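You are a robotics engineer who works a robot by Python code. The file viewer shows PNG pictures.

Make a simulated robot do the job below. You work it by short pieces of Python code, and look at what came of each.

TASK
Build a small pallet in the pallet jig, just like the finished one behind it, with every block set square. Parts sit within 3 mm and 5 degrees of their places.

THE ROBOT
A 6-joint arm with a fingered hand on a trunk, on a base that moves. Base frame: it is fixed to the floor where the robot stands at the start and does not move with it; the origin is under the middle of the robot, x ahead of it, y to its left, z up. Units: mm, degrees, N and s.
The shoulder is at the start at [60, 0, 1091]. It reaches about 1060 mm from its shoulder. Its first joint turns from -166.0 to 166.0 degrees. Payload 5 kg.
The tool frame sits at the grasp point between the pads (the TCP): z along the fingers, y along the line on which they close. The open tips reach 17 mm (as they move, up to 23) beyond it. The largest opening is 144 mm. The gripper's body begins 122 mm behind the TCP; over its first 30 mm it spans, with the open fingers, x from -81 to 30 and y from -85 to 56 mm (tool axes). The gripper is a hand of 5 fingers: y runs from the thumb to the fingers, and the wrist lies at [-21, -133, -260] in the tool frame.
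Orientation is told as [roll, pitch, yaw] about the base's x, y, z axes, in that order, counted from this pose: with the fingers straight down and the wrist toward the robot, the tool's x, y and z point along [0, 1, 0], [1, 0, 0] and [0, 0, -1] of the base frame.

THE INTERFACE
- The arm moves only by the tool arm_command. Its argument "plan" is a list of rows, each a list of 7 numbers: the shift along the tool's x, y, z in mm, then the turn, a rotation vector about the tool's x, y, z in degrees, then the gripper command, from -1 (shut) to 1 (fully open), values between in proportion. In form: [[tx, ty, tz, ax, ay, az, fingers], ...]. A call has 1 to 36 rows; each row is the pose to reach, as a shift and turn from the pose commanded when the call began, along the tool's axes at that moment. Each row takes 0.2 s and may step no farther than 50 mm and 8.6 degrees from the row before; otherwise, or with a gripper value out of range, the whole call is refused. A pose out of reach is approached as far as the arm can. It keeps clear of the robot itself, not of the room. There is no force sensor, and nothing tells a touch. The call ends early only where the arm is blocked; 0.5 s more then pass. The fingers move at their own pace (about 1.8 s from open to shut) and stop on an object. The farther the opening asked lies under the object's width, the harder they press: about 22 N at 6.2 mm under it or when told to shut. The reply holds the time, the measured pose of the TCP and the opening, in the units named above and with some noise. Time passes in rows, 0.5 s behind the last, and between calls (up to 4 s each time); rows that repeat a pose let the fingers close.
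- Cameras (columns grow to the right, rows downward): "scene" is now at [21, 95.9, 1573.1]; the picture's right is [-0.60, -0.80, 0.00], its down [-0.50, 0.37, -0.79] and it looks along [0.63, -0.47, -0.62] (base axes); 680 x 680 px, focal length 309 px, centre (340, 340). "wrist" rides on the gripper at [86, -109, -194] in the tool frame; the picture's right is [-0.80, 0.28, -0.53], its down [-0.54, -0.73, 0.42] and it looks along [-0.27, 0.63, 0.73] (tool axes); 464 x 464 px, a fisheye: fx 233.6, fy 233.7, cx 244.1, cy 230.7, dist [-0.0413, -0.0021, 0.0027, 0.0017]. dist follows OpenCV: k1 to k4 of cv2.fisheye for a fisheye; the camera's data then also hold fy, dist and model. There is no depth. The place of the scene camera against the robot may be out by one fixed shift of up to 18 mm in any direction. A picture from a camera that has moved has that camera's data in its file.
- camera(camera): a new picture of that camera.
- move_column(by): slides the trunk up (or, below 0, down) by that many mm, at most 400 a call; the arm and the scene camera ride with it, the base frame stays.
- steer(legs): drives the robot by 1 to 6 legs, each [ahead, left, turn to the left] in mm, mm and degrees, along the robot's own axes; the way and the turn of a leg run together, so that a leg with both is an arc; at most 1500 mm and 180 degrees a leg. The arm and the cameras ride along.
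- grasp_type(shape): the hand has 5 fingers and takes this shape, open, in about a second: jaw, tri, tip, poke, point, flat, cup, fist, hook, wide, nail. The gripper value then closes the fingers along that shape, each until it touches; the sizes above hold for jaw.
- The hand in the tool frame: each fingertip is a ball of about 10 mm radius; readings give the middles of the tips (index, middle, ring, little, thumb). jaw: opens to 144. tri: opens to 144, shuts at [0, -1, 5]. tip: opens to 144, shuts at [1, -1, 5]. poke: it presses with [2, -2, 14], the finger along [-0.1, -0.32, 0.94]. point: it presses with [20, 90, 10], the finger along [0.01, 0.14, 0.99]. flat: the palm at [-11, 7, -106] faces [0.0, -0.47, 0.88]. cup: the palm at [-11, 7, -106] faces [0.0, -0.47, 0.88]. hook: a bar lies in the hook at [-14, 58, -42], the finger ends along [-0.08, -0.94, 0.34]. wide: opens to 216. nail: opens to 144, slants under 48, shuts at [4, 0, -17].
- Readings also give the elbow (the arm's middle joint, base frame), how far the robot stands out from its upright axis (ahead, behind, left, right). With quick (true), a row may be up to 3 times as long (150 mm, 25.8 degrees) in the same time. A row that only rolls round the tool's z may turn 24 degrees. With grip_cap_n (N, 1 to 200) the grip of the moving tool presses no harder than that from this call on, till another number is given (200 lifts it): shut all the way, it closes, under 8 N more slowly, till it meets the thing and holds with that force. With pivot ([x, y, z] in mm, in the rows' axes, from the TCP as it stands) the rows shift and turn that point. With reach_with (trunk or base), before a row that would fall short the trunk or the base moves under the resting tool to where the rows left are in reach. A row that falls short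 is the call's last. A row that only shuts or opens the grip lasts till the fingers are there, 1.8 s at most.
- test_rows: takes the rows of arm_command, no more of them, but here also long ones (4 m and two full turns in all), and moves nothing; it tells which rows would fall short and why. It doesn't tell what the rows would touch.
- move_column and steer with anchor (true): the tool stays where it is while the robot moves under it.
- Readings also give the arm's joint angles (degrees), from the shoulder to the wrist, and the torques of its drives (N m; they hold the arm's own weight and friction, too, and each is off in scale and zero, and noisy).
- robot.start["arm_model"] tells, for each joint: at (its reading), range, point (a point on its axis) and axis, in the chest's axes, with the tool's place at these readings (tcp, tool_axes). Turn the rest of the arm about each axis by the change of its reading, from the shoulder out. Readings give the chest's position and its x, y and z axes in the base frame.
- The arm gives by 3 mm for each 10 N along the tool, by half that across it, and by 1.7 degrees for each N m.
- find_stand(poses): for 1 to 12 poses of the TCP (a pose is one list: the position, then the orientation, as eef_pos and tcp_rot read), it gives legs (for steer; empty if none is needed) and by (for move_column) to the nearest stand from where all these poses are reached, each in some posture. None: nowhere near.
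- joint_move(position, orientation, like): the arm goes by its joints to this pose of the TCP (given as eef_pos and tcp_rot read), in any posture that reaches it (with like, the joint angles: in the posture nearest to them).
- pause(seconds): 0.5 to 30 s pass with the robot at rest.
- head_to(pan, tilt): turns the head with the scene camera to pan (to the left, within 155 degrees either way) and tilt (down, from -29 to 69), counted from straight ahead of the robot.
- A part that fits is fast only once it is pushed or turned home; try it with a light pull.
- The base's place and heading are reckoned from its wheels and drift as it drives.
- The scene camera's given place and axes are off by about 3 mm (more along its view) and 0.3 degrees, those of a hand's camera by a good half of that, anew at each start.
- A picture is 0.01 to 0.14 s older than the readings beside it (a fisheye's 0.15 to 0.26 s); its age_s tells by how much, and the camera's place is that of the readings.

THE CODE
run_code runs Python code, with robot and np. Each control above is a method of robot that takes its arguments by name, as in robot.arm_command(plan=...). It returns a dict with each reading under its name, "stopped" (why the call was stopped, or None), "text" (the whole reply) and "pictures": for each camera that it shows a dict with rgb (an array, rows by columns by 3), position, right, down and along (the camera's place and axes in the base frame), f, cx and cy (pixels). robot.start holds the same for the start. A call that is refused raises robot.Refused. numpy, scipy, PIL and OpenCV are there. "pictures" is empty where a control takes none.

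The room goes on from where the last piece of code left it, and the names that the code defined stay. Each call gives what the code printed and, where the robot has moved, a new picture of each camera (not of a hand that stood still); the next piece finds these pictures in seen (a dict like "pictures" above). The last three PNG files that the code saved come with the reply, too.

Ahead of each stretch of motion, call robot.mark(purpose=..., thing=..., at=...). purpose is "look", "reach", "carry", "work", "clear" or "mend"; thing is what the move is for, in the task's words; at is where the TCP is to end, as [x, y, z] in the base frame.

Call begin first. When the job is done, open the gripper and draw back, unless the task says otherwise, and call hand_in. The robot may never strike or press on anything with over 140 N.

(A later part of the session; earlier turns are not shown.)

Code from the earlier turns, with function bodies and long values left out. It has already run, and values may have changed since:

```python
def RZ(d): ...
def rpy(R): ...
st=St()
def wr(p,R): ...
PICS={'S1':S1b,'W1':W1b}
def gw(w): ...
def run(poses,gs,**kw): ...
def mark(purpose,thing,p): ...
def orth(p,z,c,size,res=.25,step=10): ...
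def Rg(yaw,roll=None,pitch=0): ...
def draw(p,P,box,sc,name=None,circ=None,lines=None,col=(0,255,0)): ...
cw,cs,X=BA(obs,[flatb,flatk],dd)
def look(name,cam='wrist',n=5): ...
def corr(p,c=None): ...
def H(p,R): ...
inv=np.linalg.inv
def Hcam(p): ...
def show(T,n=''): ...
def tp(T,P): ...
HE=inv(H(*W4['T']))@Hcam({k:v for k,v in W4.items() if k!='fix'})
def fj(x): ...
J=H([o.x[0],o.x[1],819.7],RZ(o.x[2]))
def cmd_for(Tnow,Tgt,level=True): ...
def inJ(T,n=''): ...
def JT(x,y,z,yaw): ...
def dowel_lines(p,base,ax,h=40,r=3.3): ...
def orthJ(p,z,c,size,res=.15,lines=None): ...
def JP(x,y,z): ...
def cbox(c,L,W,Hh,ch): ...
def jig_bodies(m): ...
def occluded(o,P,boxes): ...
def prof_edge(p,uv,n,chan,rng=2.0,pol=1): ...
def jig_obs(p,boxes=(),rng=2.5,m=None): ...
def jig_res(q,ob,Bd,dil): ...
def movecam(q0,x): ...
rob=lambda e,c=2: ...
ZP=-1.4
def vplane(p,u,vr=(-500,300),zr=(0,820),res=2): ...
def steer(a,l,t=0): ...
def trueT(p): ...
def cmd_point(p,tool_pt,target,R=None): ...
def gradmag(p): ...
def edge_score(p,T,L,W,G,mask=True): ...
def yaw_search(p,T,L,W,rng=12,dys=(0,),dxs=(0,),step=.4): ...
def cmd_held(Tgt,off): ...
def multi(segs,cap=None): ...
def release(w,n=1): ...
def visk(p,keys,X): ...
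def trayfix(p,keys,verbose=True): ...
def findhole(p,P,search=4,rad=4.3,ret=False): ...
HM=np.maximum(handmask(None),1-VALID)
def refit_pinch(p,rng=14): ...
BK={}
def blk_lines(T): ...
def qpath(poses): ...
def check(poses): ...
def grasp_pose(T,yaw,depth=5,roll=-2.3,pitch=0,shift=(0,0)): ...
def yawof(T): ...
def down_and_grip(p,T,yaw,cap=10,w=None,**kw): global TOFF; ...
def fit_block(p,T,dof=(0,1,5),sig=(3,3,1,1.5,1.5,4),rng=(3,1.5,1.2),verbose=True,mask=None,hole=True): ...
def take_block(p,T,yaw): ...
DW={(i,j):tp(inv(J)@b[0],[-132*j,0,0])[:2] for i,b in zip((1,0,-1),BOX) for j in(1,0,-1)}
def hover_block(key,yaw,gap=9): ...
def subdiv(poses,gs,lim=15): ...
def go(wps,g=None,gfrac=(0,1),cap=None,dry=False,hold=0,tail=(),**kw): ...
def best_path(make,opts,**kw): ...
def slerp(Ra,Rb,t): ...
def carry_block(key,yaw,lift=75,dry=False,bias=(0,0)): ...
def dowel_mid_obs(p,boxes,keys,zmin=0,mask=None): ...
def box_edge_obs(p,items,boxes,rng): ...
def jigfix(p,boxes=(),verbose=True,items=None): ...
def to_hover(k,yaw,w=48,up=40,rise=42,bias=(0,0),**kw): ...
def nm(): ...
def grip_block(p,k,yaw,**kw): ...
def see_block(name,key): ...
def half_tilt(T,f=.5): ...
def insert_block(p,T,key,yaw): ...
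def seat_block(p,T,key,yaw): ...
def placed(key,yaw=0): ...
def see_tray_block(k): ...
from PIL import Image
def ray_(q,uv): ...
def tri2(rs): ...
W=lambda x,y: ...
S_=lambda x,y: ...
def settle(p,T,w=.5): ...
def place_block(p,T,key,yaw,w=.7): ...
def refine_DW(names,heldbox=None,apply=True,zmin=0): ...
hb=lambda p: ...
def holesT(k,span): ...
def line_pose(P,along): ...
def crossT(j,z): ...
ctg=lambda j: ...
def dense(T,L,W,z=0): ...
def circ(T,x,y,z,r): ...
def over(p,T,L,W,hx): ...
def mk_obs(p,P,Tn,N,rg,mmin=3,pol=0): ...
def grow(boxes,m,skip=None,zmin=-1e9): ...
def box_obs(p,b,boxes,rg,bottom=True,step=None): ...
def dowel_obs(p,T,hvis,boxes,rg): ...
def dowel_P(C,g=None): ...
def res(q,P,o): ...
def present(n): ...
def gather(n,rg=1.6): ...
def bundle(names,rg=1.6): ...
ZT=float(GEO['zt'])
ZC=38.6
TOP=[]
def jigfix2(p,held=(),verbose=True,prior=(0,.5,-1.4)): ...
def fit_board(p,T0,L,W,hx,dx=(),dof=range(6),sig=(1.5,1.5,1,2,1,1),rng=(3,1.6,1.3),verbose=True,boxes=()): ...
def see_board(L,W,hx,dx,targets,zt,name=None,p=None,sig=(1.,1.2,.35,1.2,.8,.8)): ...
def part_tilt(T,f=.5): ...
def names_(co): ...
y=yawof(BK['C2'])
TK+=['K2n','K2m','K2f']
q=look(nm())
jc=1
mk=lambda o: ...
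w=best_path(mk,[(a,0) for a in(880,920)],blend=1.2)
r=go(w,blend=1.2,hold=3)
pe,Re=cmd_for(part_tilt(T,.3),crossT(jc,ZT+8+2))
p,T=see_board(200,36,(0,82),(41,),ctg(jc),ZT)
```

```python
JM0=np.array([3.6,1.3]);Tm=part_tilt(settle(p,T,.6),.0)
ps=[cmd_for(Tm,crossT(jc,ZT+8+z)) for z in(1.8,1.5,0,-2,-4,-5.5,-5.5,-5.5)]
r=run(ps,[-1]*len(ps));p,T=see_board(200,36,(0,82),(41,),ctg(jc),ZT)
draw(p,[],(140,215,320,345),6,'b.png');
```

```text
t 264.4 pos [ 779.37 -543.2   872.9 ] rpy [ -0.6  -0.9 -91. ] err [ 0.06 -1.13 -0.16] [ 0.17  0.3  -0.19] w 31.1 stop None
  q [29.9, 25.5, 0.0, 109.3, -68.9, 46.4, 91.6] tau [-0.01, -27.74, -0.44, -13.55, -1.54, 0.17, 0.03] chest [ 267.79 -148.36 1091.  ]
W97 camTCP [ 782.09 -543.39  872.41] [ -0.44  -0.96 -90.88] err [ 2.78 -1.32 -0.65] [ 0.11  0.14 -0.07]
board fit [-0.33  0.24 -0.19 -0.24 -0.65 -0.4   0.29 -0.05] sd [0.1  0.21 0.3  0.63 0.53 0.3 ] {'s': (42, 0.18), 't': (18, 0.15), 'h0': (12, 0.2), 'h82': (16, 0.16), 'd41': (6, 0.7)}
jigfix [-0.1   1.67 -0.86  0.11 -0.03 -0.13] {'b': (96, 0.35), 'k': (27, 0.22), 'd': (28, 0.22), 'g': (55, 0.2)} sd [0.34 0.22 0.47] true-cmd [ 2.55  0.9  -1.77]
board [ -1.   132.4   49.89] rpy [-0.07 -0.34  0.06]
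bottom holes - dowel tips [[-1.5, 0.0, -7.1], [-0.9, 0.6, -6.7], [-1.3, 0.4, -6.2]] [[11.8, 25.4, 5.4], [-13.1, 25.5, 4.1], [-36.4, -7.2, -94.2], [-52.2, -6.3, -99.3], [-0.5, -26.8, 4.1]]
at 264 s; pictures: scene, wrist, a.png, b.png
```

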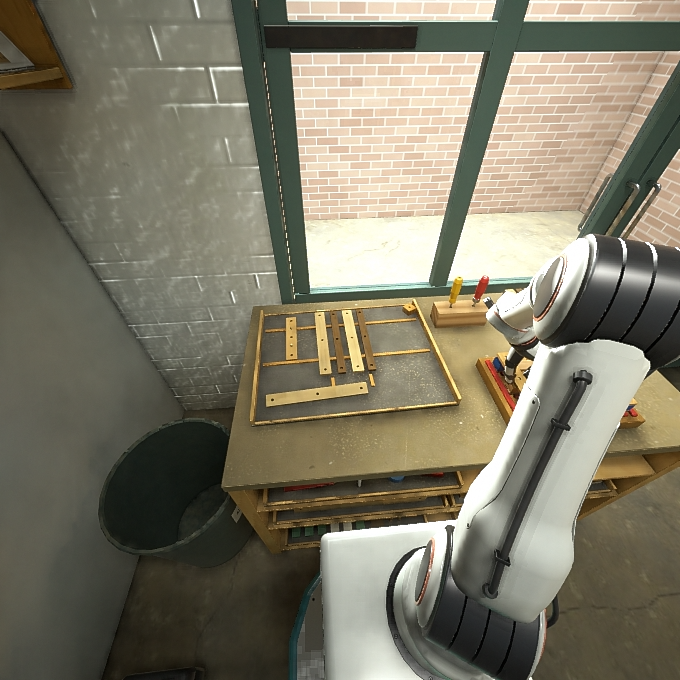

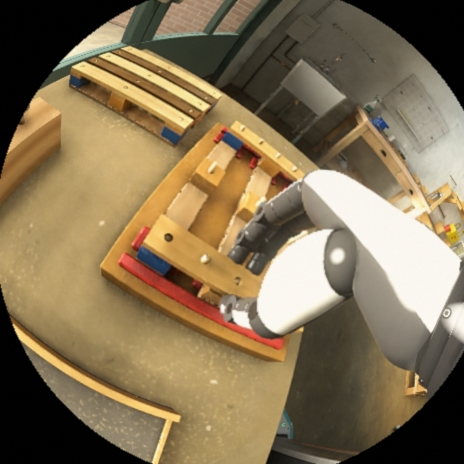

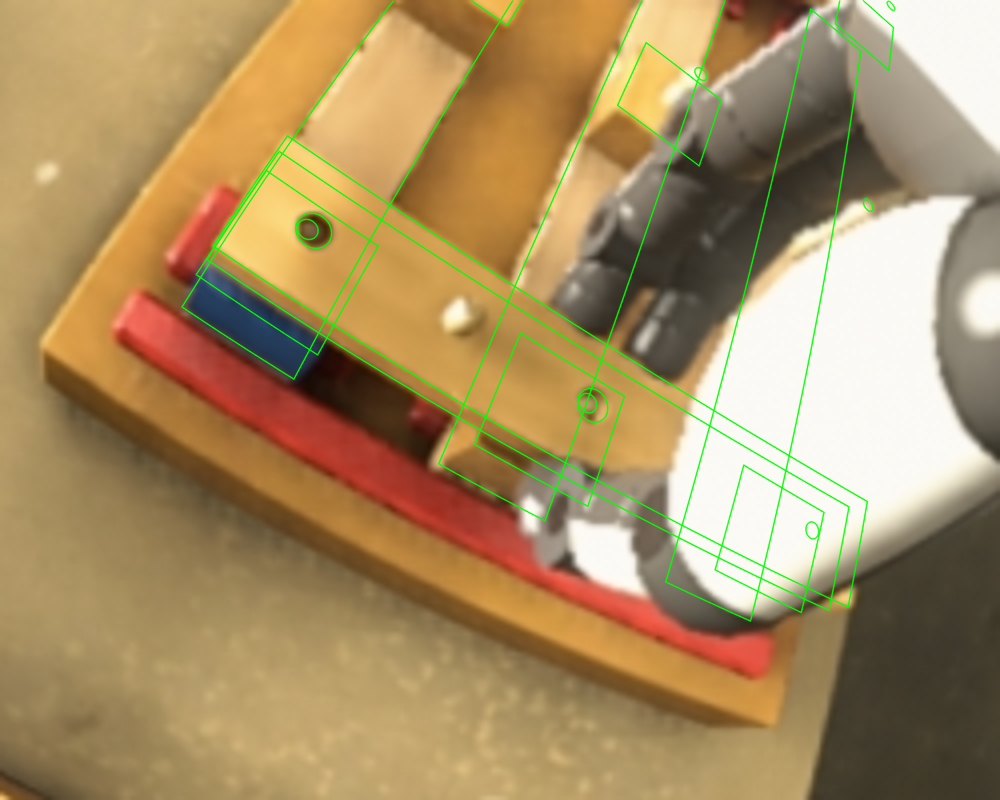

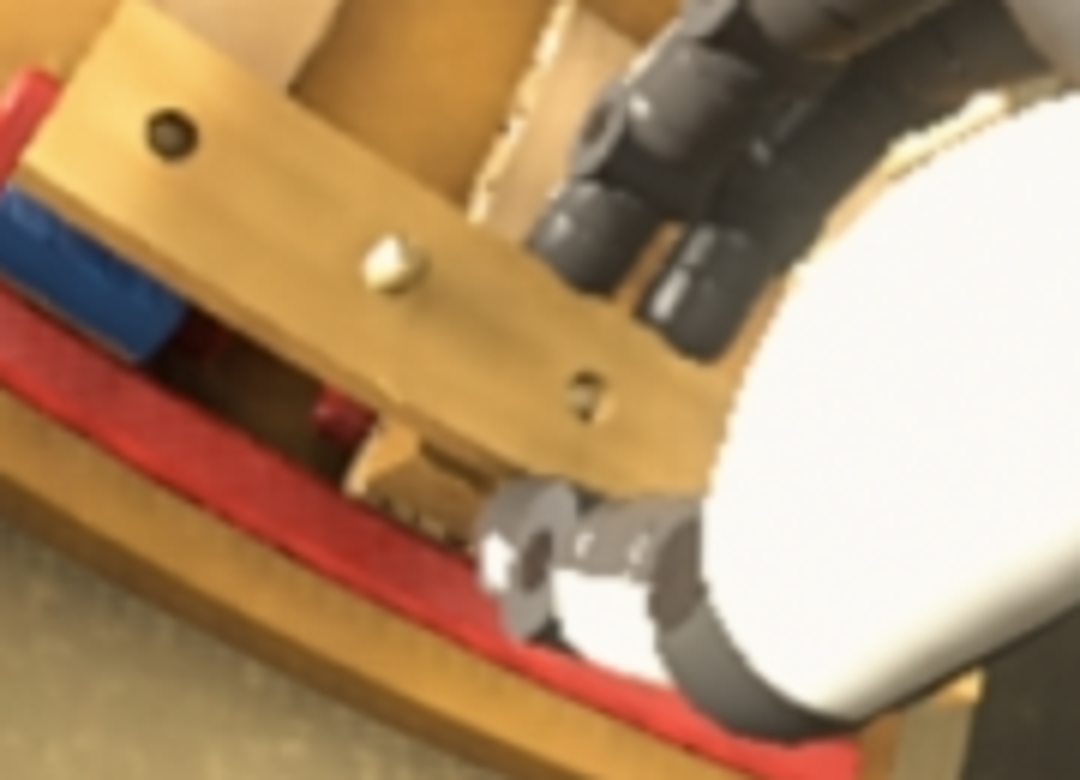

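```python
pa,Ra=st.p.copy(),st.R.copy()
ps=[(pa+[.5,-.3,-z],Ra) for z in(4,8.5,11.5,13,13,13)]
r=run(ps,[-1]*len(ps));p,T=see_board(200,36,(),(41,),ctg(jc),ZT)
draw(p,[],(140,215,320,345),6,'b.png');
```

```text
t 265.7 pos [ 780.36 -544.04  860.3 ] rpy [ -0.6  -0.9 -91. ] err [ 0.55 -1.68  0.24] [ 0.17  0.3  -0.19] w 31.2 stop None
  q [29.8, 26.8, 0.0, 109.4, -70.1, 45.6, 93.8] tau [0.27, -25.73, 0.07, -12.28, -1.15, -0.03, 0.1] chest [ 267.51 -148.13 1091.  ]
W98 camTCP [ 781.66 -543.05  860.83] [ -0.44  -0.92 -90.99] err [ 1.86 -0.68  0.77] [ 0.15  0.14 -0.18]
board fit [-0.5   0.12 -0.02 -0.82 -0.2  -0.39  0.33  0.  ] sd [0.14 0.27 0.34 0.7  0.55 0.32] {'s': (42, 0.12), 't': (18, 0.2), 'd41': (8, 1.23)}
jigfix [ 0.82  1.29 -0.57  0.13 -0.04 -0.07] {'b': (102, 0.39), 'k': (25, 0.25), 'd': (51, 0.3), 'g': (58, 0.18)} sd [0.29 0.19 0.4 ] true-cmd [ 2.67  1.17 -0.12]
board [ -0.55 132.25  38.71] rpy [-0.58  0.1   0.01]
bottom holes - dowel tips [[-1.1, -0.1, -17.7], [-0.5, 0.3, -17.8], [-0.9, 0.1, -18.0]] [[11.5, 24.1, 4.6], [-13.1, 25.5, 4.1], [-36.4, -7.2, -94.2], [-52.2, -6.3, -99.3], [-0.5, -26.8, 4.1]]
at 266 s; pictures: scene, wrist, a.png, b.png
```

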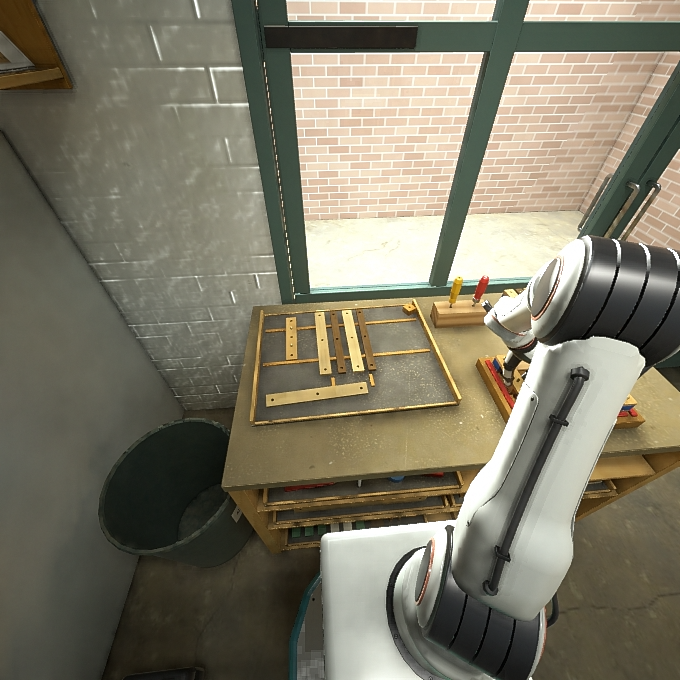

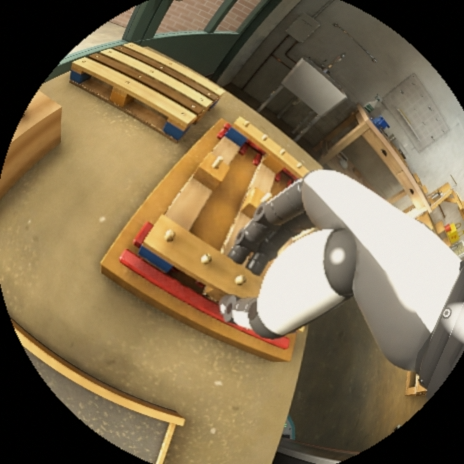

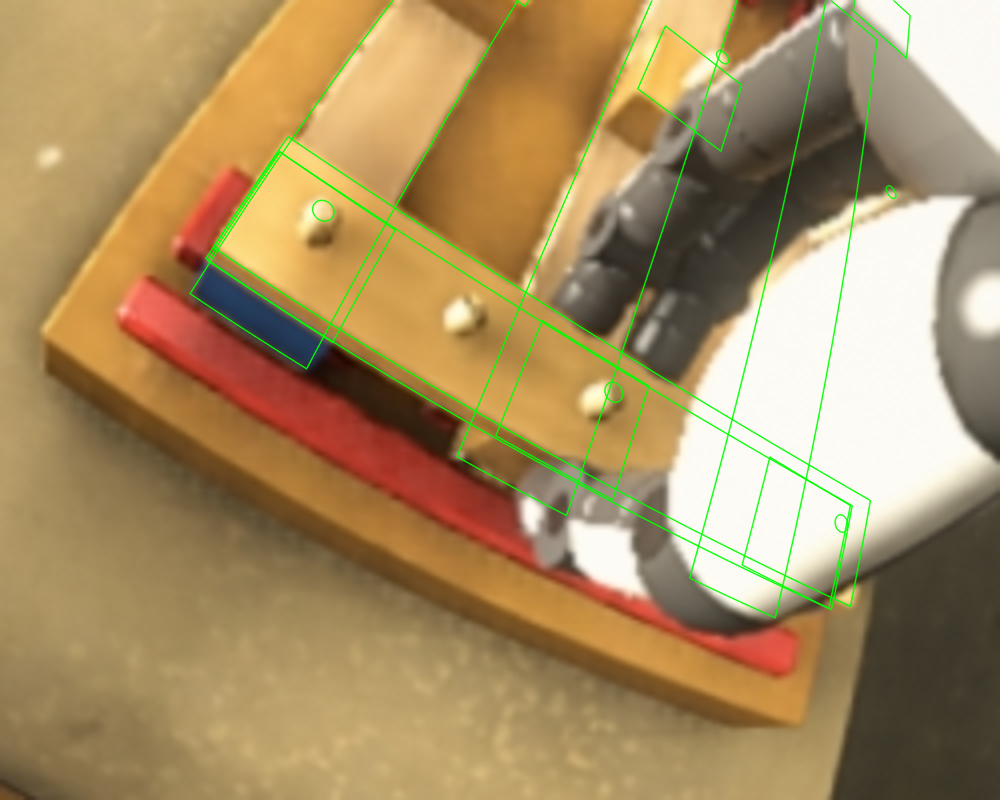

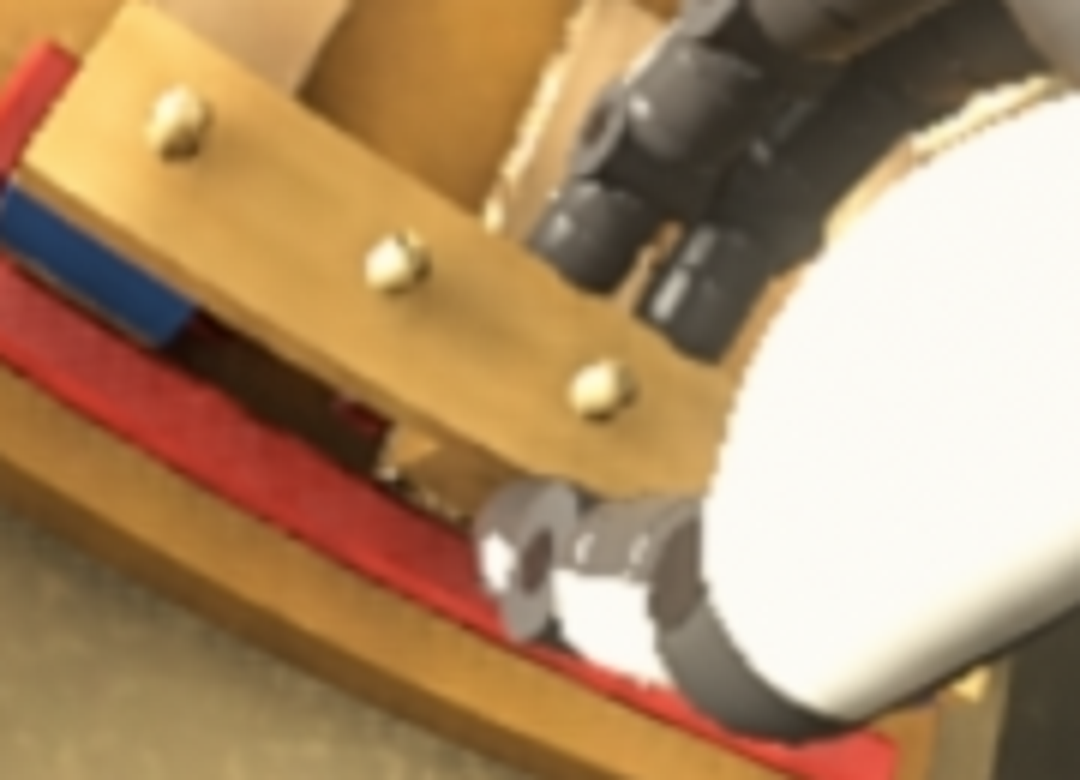

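```python
TOP.append((crossT(1,ZC),200,36,8))
s=PICS['S_b7']
for nme,a,b,c in[('top',(297,85),(311,81),(459,280)),('shaft',(233,157),(260,133),(452,304))]:
    print(nme,tri2([ray_(corr(PICS['W80']),a),ray_(corr(PICS['W93']),b),ray_(corr(s),c)]))
Image.fromarray(np.hstack([orth(PICS['W85'],798.5,(1195,-325),(130,130),.25),orth(PICS['W94'],798.5,(1195,-325),(130,130),.25)])).save('a.png')
Re=Rg(0,-2.3);pe=np.array([1232.5,-341,810.])-Re@np.array([0,37.3,5.8])-[4,0,2];print(pe,wr(pe,Re),wr(pe+[0,0,36],Re));ph=pe+[0,0,36]
mk=lambda o:[(st.p+[0,0,42],st.R),(np.array([o[1],-375,915.]),slerp(st.R,Re,o[0])),(np.array([1110,-325,895.]),slerp(st.R,Re,o[2])),(ph+[-20,3,16],slerp(st.R,Re,.97)),(ph,Re)]
w=best_path(mk,[(f,u,g) for f in(.1,.25,.4) for u in(900,950) for g in(.6,.8)],blend=1.2);ps=go(w,blend=1.2,hold=2,dry=True);print([(x[0].round(0).tolist(),round(rpy(x[1])[2])) for x in ps])
```

```text
top (array([1131.74, -472.81,  978.41]), [6.4, 2.0, 8.3])
shaft (array([1136.37, -478.33,  856.47]), [4.4, 2.0, 5.2])
[1191.  -341.   812.3] 751.4863719469369 751.1869739888964
rows 22 ik 0.0 maxstep [ 3.  8. 13.  8.  7. 12.] min|J5| 25.0 end [ 16.  70.  36.   6.  44. -38.]
[([780.0, -542.0, 874.0], -91), ([790.0, -532.0, 900.0], -89), ([819.0, -504.0, 905.0], -82), ([848.0, -475.0, 907.0], -76), ([877.0, -447.0, 909.0], -70), ([906.0, -418.0, 912.0], -64), ([935.0, -390.0, 914.0], -58), ([968.0, -370.0, 913.0], -51), ([1000.0, -360.0, 909.0], -43), ([1032.0, -350.0, 905.0], -36), ([1048.0, -345.0, 903.0], -32), ([1064.0, -340.0, 901.0], -29), ([1080.0, -335.0, 899.0], -25), ([1095.0, -330.0, 896.0], -21), ([1111.0, -329.0, 892.0], -18), ([1126.0, -329.0, 887.0], -14), ([1140.0, -332.0, 879.0], -11), ([1155.0, -335.0, 872.0], -7), ([1180.0, -339.0, 857.0], -2), ([1191.0, -341.0, 848.0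], 0), ([1191.0, -341.0, 848.0], 0), ([1191.0, -341.0, 848.0], 0)]
at 266 s; pictures: a.png
```

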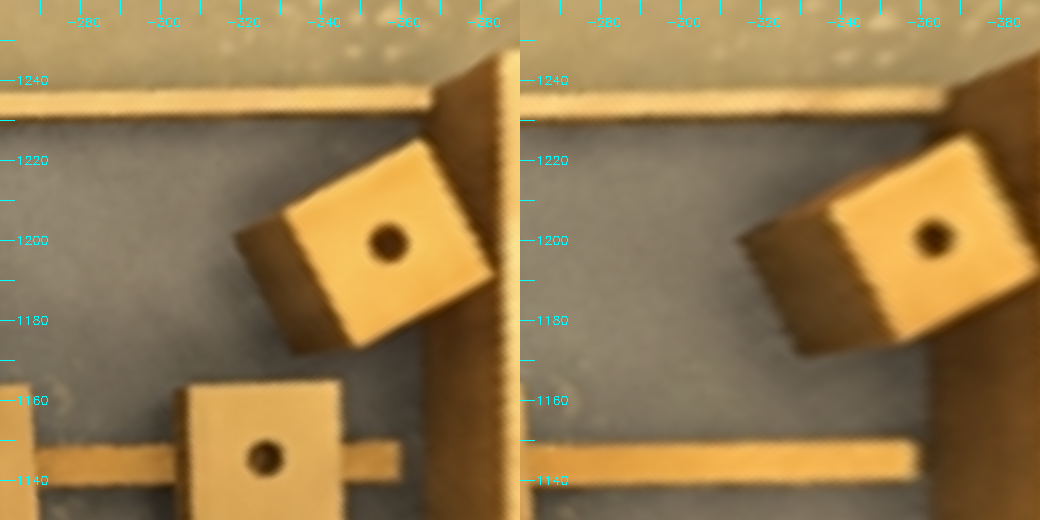

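```python
release(48);st.thing='plain block';mark('reach',st.thing,pe)
r=go(w,blend=1.2,hold=2,g=gw(55),gfrac=(.3,.8));print(r['fingertips'])
p=look(nm());trayfix(p,TK+['p5']);print(tp(trueT(p),np.array(r['fingertips'])[[0,1,4]]))
Image.fromarray(orth(p,813,(1195,-335),(130,130),.2)).save('a.png')
```

```text
t 267.2 pos [ 781.2  -543.05  860.  ] rpy [ -0.7  -0.9 -91. ] err [ 1.4  -0.69 -0.06] [ 0.18  0.4  -0.19] w 47.5 stop None
  q [29.8, 27.0, 0.0, 109.4, -70.2, 45.4, 94.0] tau [-0.41, -28.6, 0.26, -13.47, -1.43, 0.17, 0.19] chest [ 267.79 -148.36 1091.  ]
rows 22 ik 0.0 maxstep [ 3.  8. 13.  8.  7. 12.] min|J5| 25.0 end [ 16.  70.  36.   6.  43. -38.]
t 271.8 pos [1191.35 -343.3   847.8 ] rpy [ 0.2 -2.1 -0.1] err [ 0.35 -2.3  -0.5 ] [ 0.2   0.2  -0.09] w 54.4 stop None
  q [16.0, 70.1, 0.0, 35.2, 5.8, 44.2, -38.2] tau [0.09, -43.72, 0.03, -18.31, 0.92, -1.53, 0.06] chest [ 267.22 -148.53 1090.1 ]
[[11.9, 36.5, 5.3], [-12.5, 37.6, 5.6], [-35.9, -10.0, -79.2], [-51.5, -12.1, -86.8], [-0.2, -39.7, 4.1]]
W99 camTCP [1192.07 -341.84  847.89] [ 0.19 -2.19 -0.11] err [ 1.08 -0.84 -0.41] [ 0.19  0.11 -0.1 ]
fix [-0.25  0.56 -1.58 -0.01  0.    0.05] res px [0.14 0.06 0.19 0.09 0.12]
['D1f', 'K1f', 'D2f', 'K2m', 'K2f'] true-cmd [ 0.89 -0.21 -1.98]
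[[1228.57 -329.33  842.46]
 [1229.66 -353.73  842.12]
 [1152.37 -341.36  840.71]]
at 272 s; pictures: scene, wrist, a.png
```

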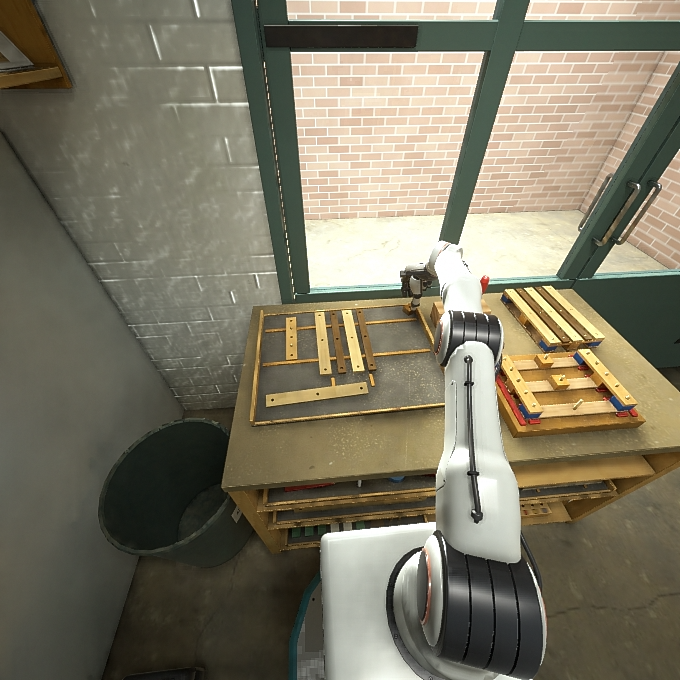

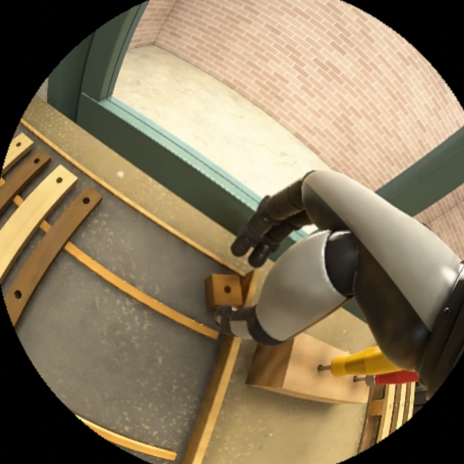

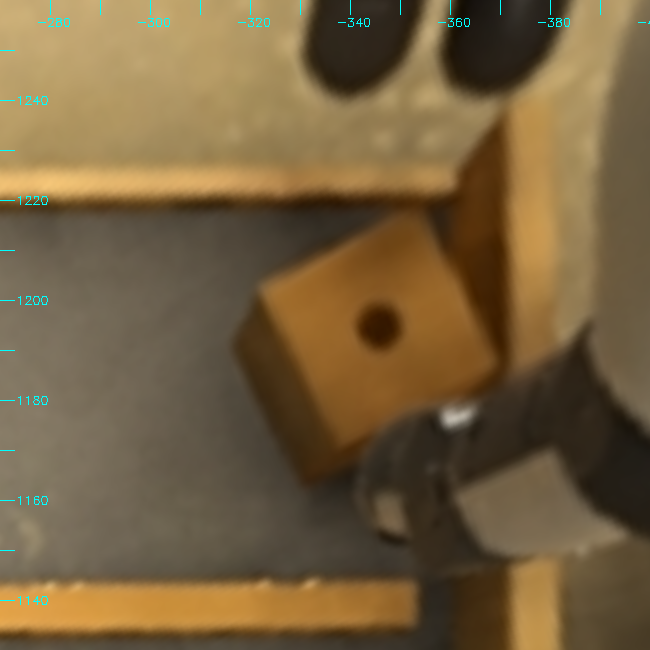

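```python
pa,Ra=st.p.copy(),st.R.copy();mark('work','plain block',pa+[-27,0,-34])
ps=[(pa+[du,dv,dz],Ra) for du,dv,dz in((2,0,-8),(3,.3,-20),(3,.3,-29),(3,.3,-33.5),(1,.3,-34),(-5,.3,-34),(-13,.3,-34.5),(-21,.3,-35),(-27,.3,-35),(-27,.3,-35),(-27,.3,-35))]
assert check(ps);r=run(ps,[st.g]*len(ps));print(r['fingertips'])
p=look(nm());trayfix(p,TK);print(tp(trueT(p),np.array(r['fingertips'])[[0,1,4]]));Q=findhole(p,np.array([1174,-339.,813]),10,ret=True);print(Q)
Image.fromarray(orth(p,813,(1180,-335),(130,130),.2)).save('a.png')
```

```text
rows 11 ik 0.0 maxstep [0. 2. 5. 2. 2. 1.] min|J5| 34.0 end [ 17.  65.  50.  14.  34. -42.]
t 274.2 pos [1166.24 -344.24  813.9 ] rpy [ 0.2 -2.4 -0.2] err [ 2.24 -3.54  0.6 ] [ 0.2  -0.1  -0.19] w 55.1 stop None
  q [16.6, 65.0, 0.0, 49.7, 14.1, 33.9, -42.1] tau [-0.51, -41.78, -0.24, -18.09, 0.7, -1.37, 0.16] chest [ 267.12 -148.56 1090.  ]
[[11.9, 36.5, 5.3], [-12.5, 37.6, 5.6], [-35.9, -10.0, -79.2], [-51.5, -12.1, -86.8], [-0.2, -39.7, 4.1]]
W100 camTCP [1166.47 -342.38  813.85] [ 0.26 -2.37 -0.24] err [ 2.47 -1.68  0.55] [ 0.26 -0.07 -0.23]
fix [-0.05  1.34 -1.7  -0.    0.01  0.  ] res px [0.1  0.15 0.03 0.07]
['K1f', 'D2f', 'K2m', 'K2f'] true-cmd [ 2.39 -0.36 -1.17]
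[[1203.12 -329.29  808.39]
 [1204.13 -353.69  808.03]
 [1126.89 -341.07  806.4 ]]
(array([1176.65, -348.17,  813.  ]), np.float32(0.64624965), np.float32(9.671581))
at 274 s; pictures: scene, wrist, a.png
```

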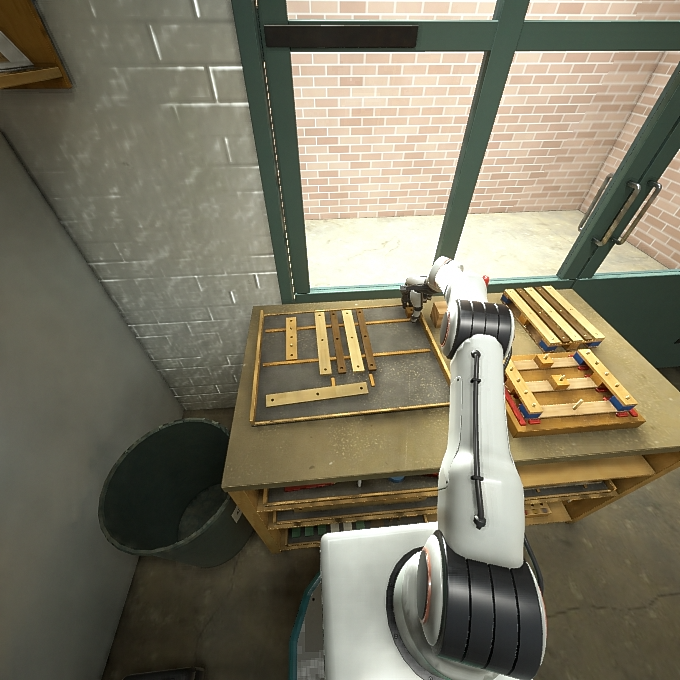

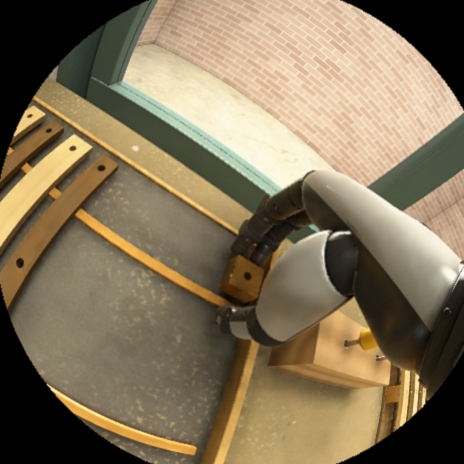

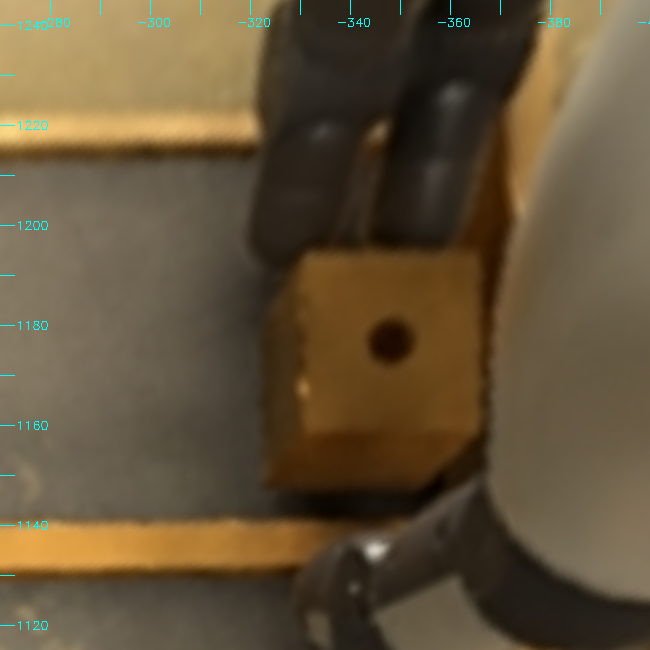

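```python
T=fit_block(p,H([1176.65,-348.17,813],RZ(0)),mask=HM);BK['p5']=T;show(T,'p5')
pa=st.p.copy();Re=Rg(yawof(T),0);mark('reach','plain block',pa+[11,-5.5,0])
ps=[(pa+[5,-1,.7],slerp(st.R,Re,.5)),(pa+[9.5,-4,.3],Re),(pa+[11.2,-5.6,0],Re),(pa+[11.2,-5.6,0],Re)]
r=run(ps+[ps[-1]],[st.g,gw(50),gw(46),gw(46),-1],grip_cap_n=12);print(r['fingertips'])
q=look(nm());trayfix(q,TK);T=take_block(q,T,0);st.held0=st.held.copy();print(tp(trueT(q),np.array(r['fingertips'])[[0,1,4]]))
draw(q,[],(190,230,290,330),6,'b.png',lines=blk_lines(T));
```

```text
block fit [ 0.1  -0.1   0.    0.    0.    0.03] n 19 med 0.2 hole [ 0.09 -0.03]
p5 [1176.75 -348.27  813.  ] rpy [0.   0.   0.03]
t 275.8 pos [1178.36 -349.75  812.8 ] rpy [-0.1  0.2  0. ] err [ 3.17 -3.45 -0.5 ] [-0.1   0.2  -0.03] w 39.5 stop None
  q [16.5, 71.2, 0.0, 37.2, 6.0, 43.0, -38.8] tau [1.44, -43.02, -0.44, -17.45, 0.41, -1.65, 0.06] chest [ 267.29 -148.41 1090.1 ]
[[11.8, 29.7, 5.3], [-13.3, 28.4, 4.8], [-36.3, -8.8, -87.1], [-50.9, -10.4, -95.7], [0.5, -25.0, 3.0]]
W101 camTCP [1176.7  -347.64  812.25] [-0.02  0.05 -0.16] err [ 1.51 -1.34 -1.05] [-0.02  0.05 -0.2 ]
fix [ 0.75 -0.04  0.36  0.   -0.01 -0.01] res px [0.1  0.17 0.08]
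['K1f', 'D2f', 'K2f'] true-cmd [ 2.25 -1.39 -0.67]
block fit [ 5.43 -0.9   0.    0.    0.   -0.73] n 40 med 0.15 hole [-0.03 -0.08]
block [1182.18 -349.17  813.  ] rpy [ 0.    0.   -0.69]
in tool [-1.46  4.74 -0.37] rpy [-179.98    0.04   90.52]
[[1207.18 -335.98  807.31]
 [1205.8  -361.08  807.82]
 [1152.45 -347.12  809.65]]
at 276 s; pictures: scene, wrist, b.png
```

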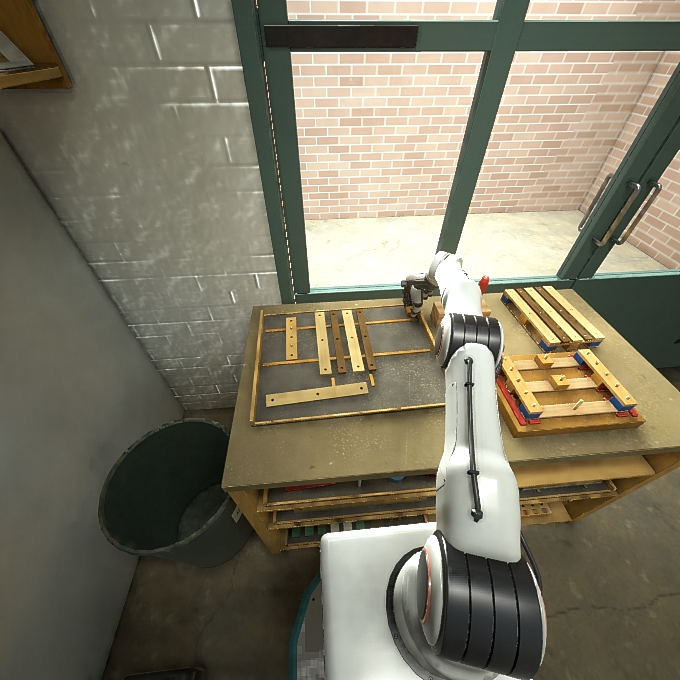

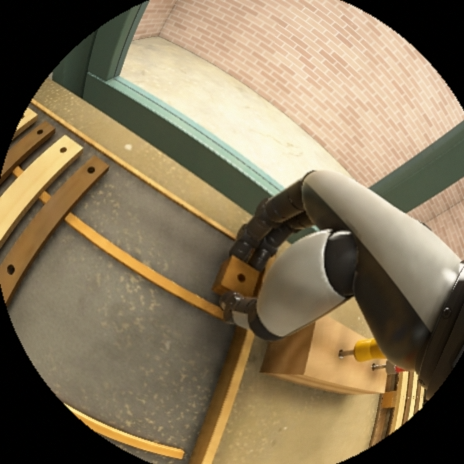

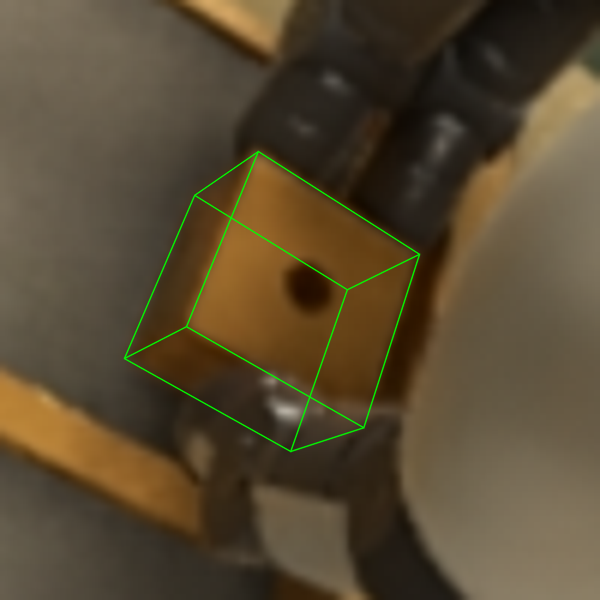

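```python
rr=robot.camera(camera='wrist');print({k:v for k,v in rr.items() if k not in('pictures','text')});print(rr['text'][:600])
q=look(nm());trayfix(q,TK);T=take_block(q,T,0);draw(q,[],(190,220,300,330),8,'b.png');
```

```text
{'stopped': None, 'taken': ''}
taken
W102 camTCP [1176.7  -347.64  812.25] [-0.02  0.05 -0.16] err [ 1.51 -1.34 -1.05] [-0.02  0.05 -0.2 ]
fix [ 0.75 -0.02  0.35  0.   -0.01 -0.01] res px [0.1  0.17 0.07]
['K1f', 'D2f', 'K2f'] true-cmd [ 2.26 -1.37 -0.68]
block fit [ 0.02  0.03  0.    0.    0.   -0.04] n 40 med 0.14 hole [-0.02 -0.09]
block [1182.19 -349.14  813.  ] rpy [ 0.    0.   -0.73]
in tool [-1.45  4.74 -0.38] rpy [-179.98    0.04   90.56]
at 276 s; pictures: b.png
```

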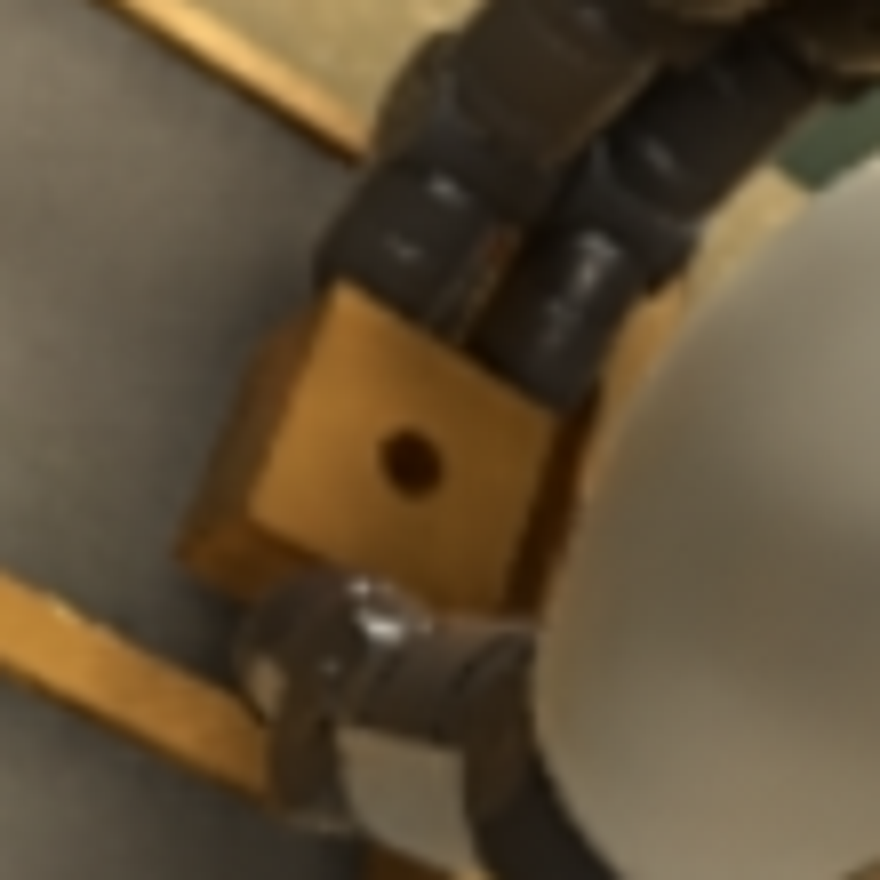

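```python
st.held0=st.held.copy();key=(-1,0);mark('carry','plain block',tp(J,[*DW[key],30]))
pa=st.p.copy();r=run([(pa+d,st.R) for d in([0,.5,4],[-1,2,14],[-4,4,28],[-4,4,28])],[-1]*4);print(r['fingertips'])
q=look(nm());T=fit_block(q,Hcam(q)@st.held0,dof=range(6),sig=(3,4,1,2,2,3),rng=(4,2,1.2));show(HE@inv(Hcam(q))@T,'in tool');draw(q,[],(190,220,300,330),6,'b.png',lines=blk_lines(T));
```

```text
t 276.9 pos [1173.24 -346.29  841.7 ] rpy [-0.1  0.2 -0.1] err [ 2.04 -3.99  0.4 ] [-0.1   0.2  -0.13] w 35.2 stop None
  q [16.3, 67.1, 0.0, 40.7, 5.2, 43.6, -38.1] tau [0.63, -42.7, -0.63, -18.67, 0.66, -1.49, 0.07] chest [ 267.34 -148.6  1090.  ]
[[12.3, 27.3, 5.4], [-13.4, 26.9, 5.1], [-36.1, -5.9, -94.0], [-52.3, -8.5, -100.2], [0.4, -26.3, 4.5]]
W103 camTCP [1172.96 -343.91  843.39] [-0.06  0.05 -0.18] err [ 1.76 -1.61  2.09] [-0.06  0.05 -0.22]
block fit [-2.52  0.16 -0.68  0.63 -1.23  0.82] n 39 med 0.1 hole [-0.27 -0.09]
in tool [-1.26  2.22  0.3 ] rpy [-179.36    1.28   89.74]
at 277 s; pictures: scene, wrist, b.png
```

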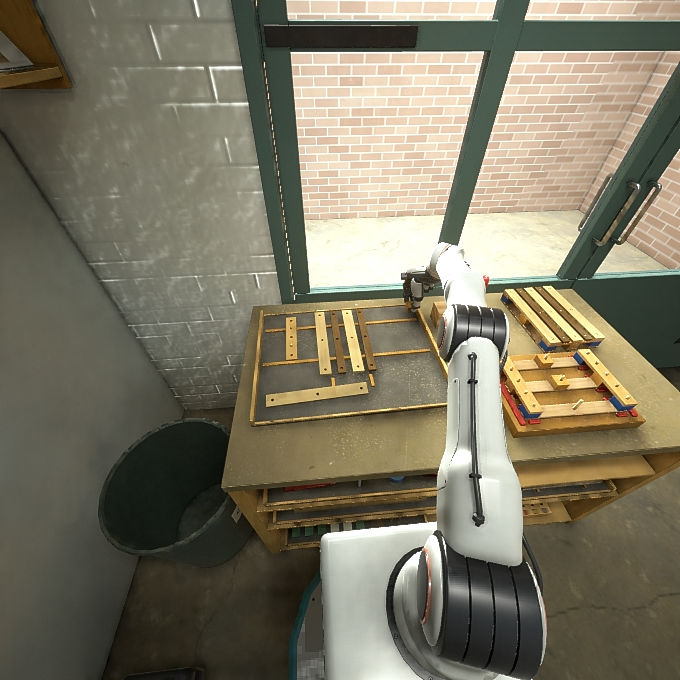

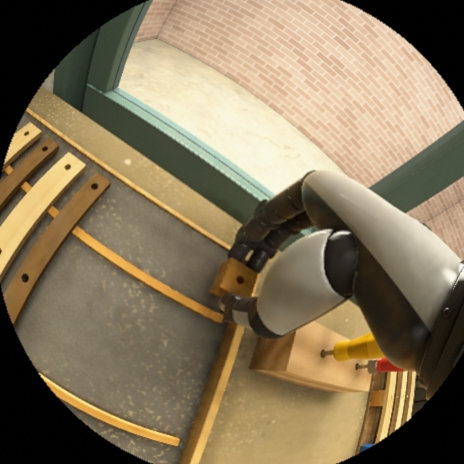

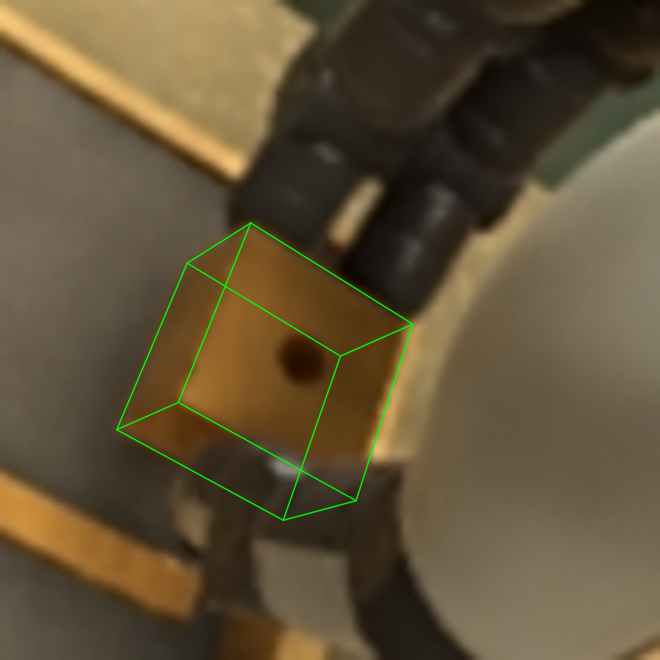

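```python
st.held=inv(Hcam(q))@T;st.held0=st.held.copy()
pe,Re=cmd_held(JT(*DW[key],ZT+24+9,0),-np.array([.7,1.,-1.5]));print(pe,rpy(Re))
mk=lambda o:[(np.array([1120,-335,890.]),st.R),(np.array([o[0],o[1],918.]),slerp(st.R,Re,.5)),(np.array([790,-570,920.]),Re),(pe+[14,18,16],Re),(pe,Re)]
w=best_path(mk,[(980,-360),(1000,-390),(990,-420)],blend=1.2);print(w[1][0]);r=go(w,blend=1.2,hold=3)
def see_block(name,key):
    p=look(name);T=fit_block(p,Hcam(p)@st.held0,dof=range(6),sig=(2,1.5,.5,1.2,1.2,2));st.held=inv(Hcam(p))@T
    jigfix2(p,[(T,36,36,24)]);T=Hcam(p)@st.held;inJ(T,'block');st.err=tp(inv(J)@T,[0,0,-24])-[*DW[key],ZT];print('bottom hole - dowel',st.err,p['r']['fingertips']);st.pic=p;st.T=T
    L=blk_lines(T)[:1]+sum([dowel_lines(p,tp(J,[*DW[k],ZP+8]),np.array([0,0,1.]),41.8,3.6) for k in DW],[])
    draw(p,[],(90,160,370,420),4,'a.png',lines=L);return p,T
p,T=see_block(nm(),key)
```

```text
[ 696.13 -672.4   903.08] [-0.64  1.27 -1.17]
[ 990. -420.  918.]
rows 20 ik 0.0 maxstep [ 4.  7. 10.  4.  3.  6.] min|J5| 34.0 end [  65.   34.   90.   30.   56. -108.]
t 281.0 pos [ 696.13 -673.42  903.4 ] rpy [-0.1  1.1 -1.1] err [-0.01 -1.02  0.32] [ 0.54 -0.19  0.06] w 32.9 stop None
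  q [65.4, 33.7, 0.0, 90.3, 29.9, 56.7, -108.6] tau [-0.65, -32.76, -0.4, -15.38, 1.86, 0.62, 0.1] chest [ 267.65 -150.28 1090.1 ]
W104 camTCP [ 697.03 -671.23  902.78] [-0.24  0.95 -1.15] err [ 0.9   1.17 -0.29] [ 0.4  -0.33  0.01]
block fit [ 0.69  0.15 -0.18 -0.4   1.1  -1.25] n 39 med 0.28 hole [-0.04  0.01]
jigfix [-0.84  0.7  -2.34  0.09  0.01 -0.07] {'b': (114, 0.41), 'k': (9, 0.2), 'd': (41, 0.38), 'g': (37, 0.24)} sd [0.29 0.37 0.42] true-cmd [-0.09  2.03 -2.79]
block [-81.98   1.43  80.08] rpy [ 0.08  0.79 -1.31]
bottom hole - dowel [-0.45  1.21  7.54] [[12.2, 27.4, 6.8], [-11.8, 27.3, 6.3], [-36.1, -5.9, -94.0], [-52.3, -8.5, -100.2], [0.4, -26.3, 4.5]]
at 281 s; pictures: scene, wrist, a.png
```

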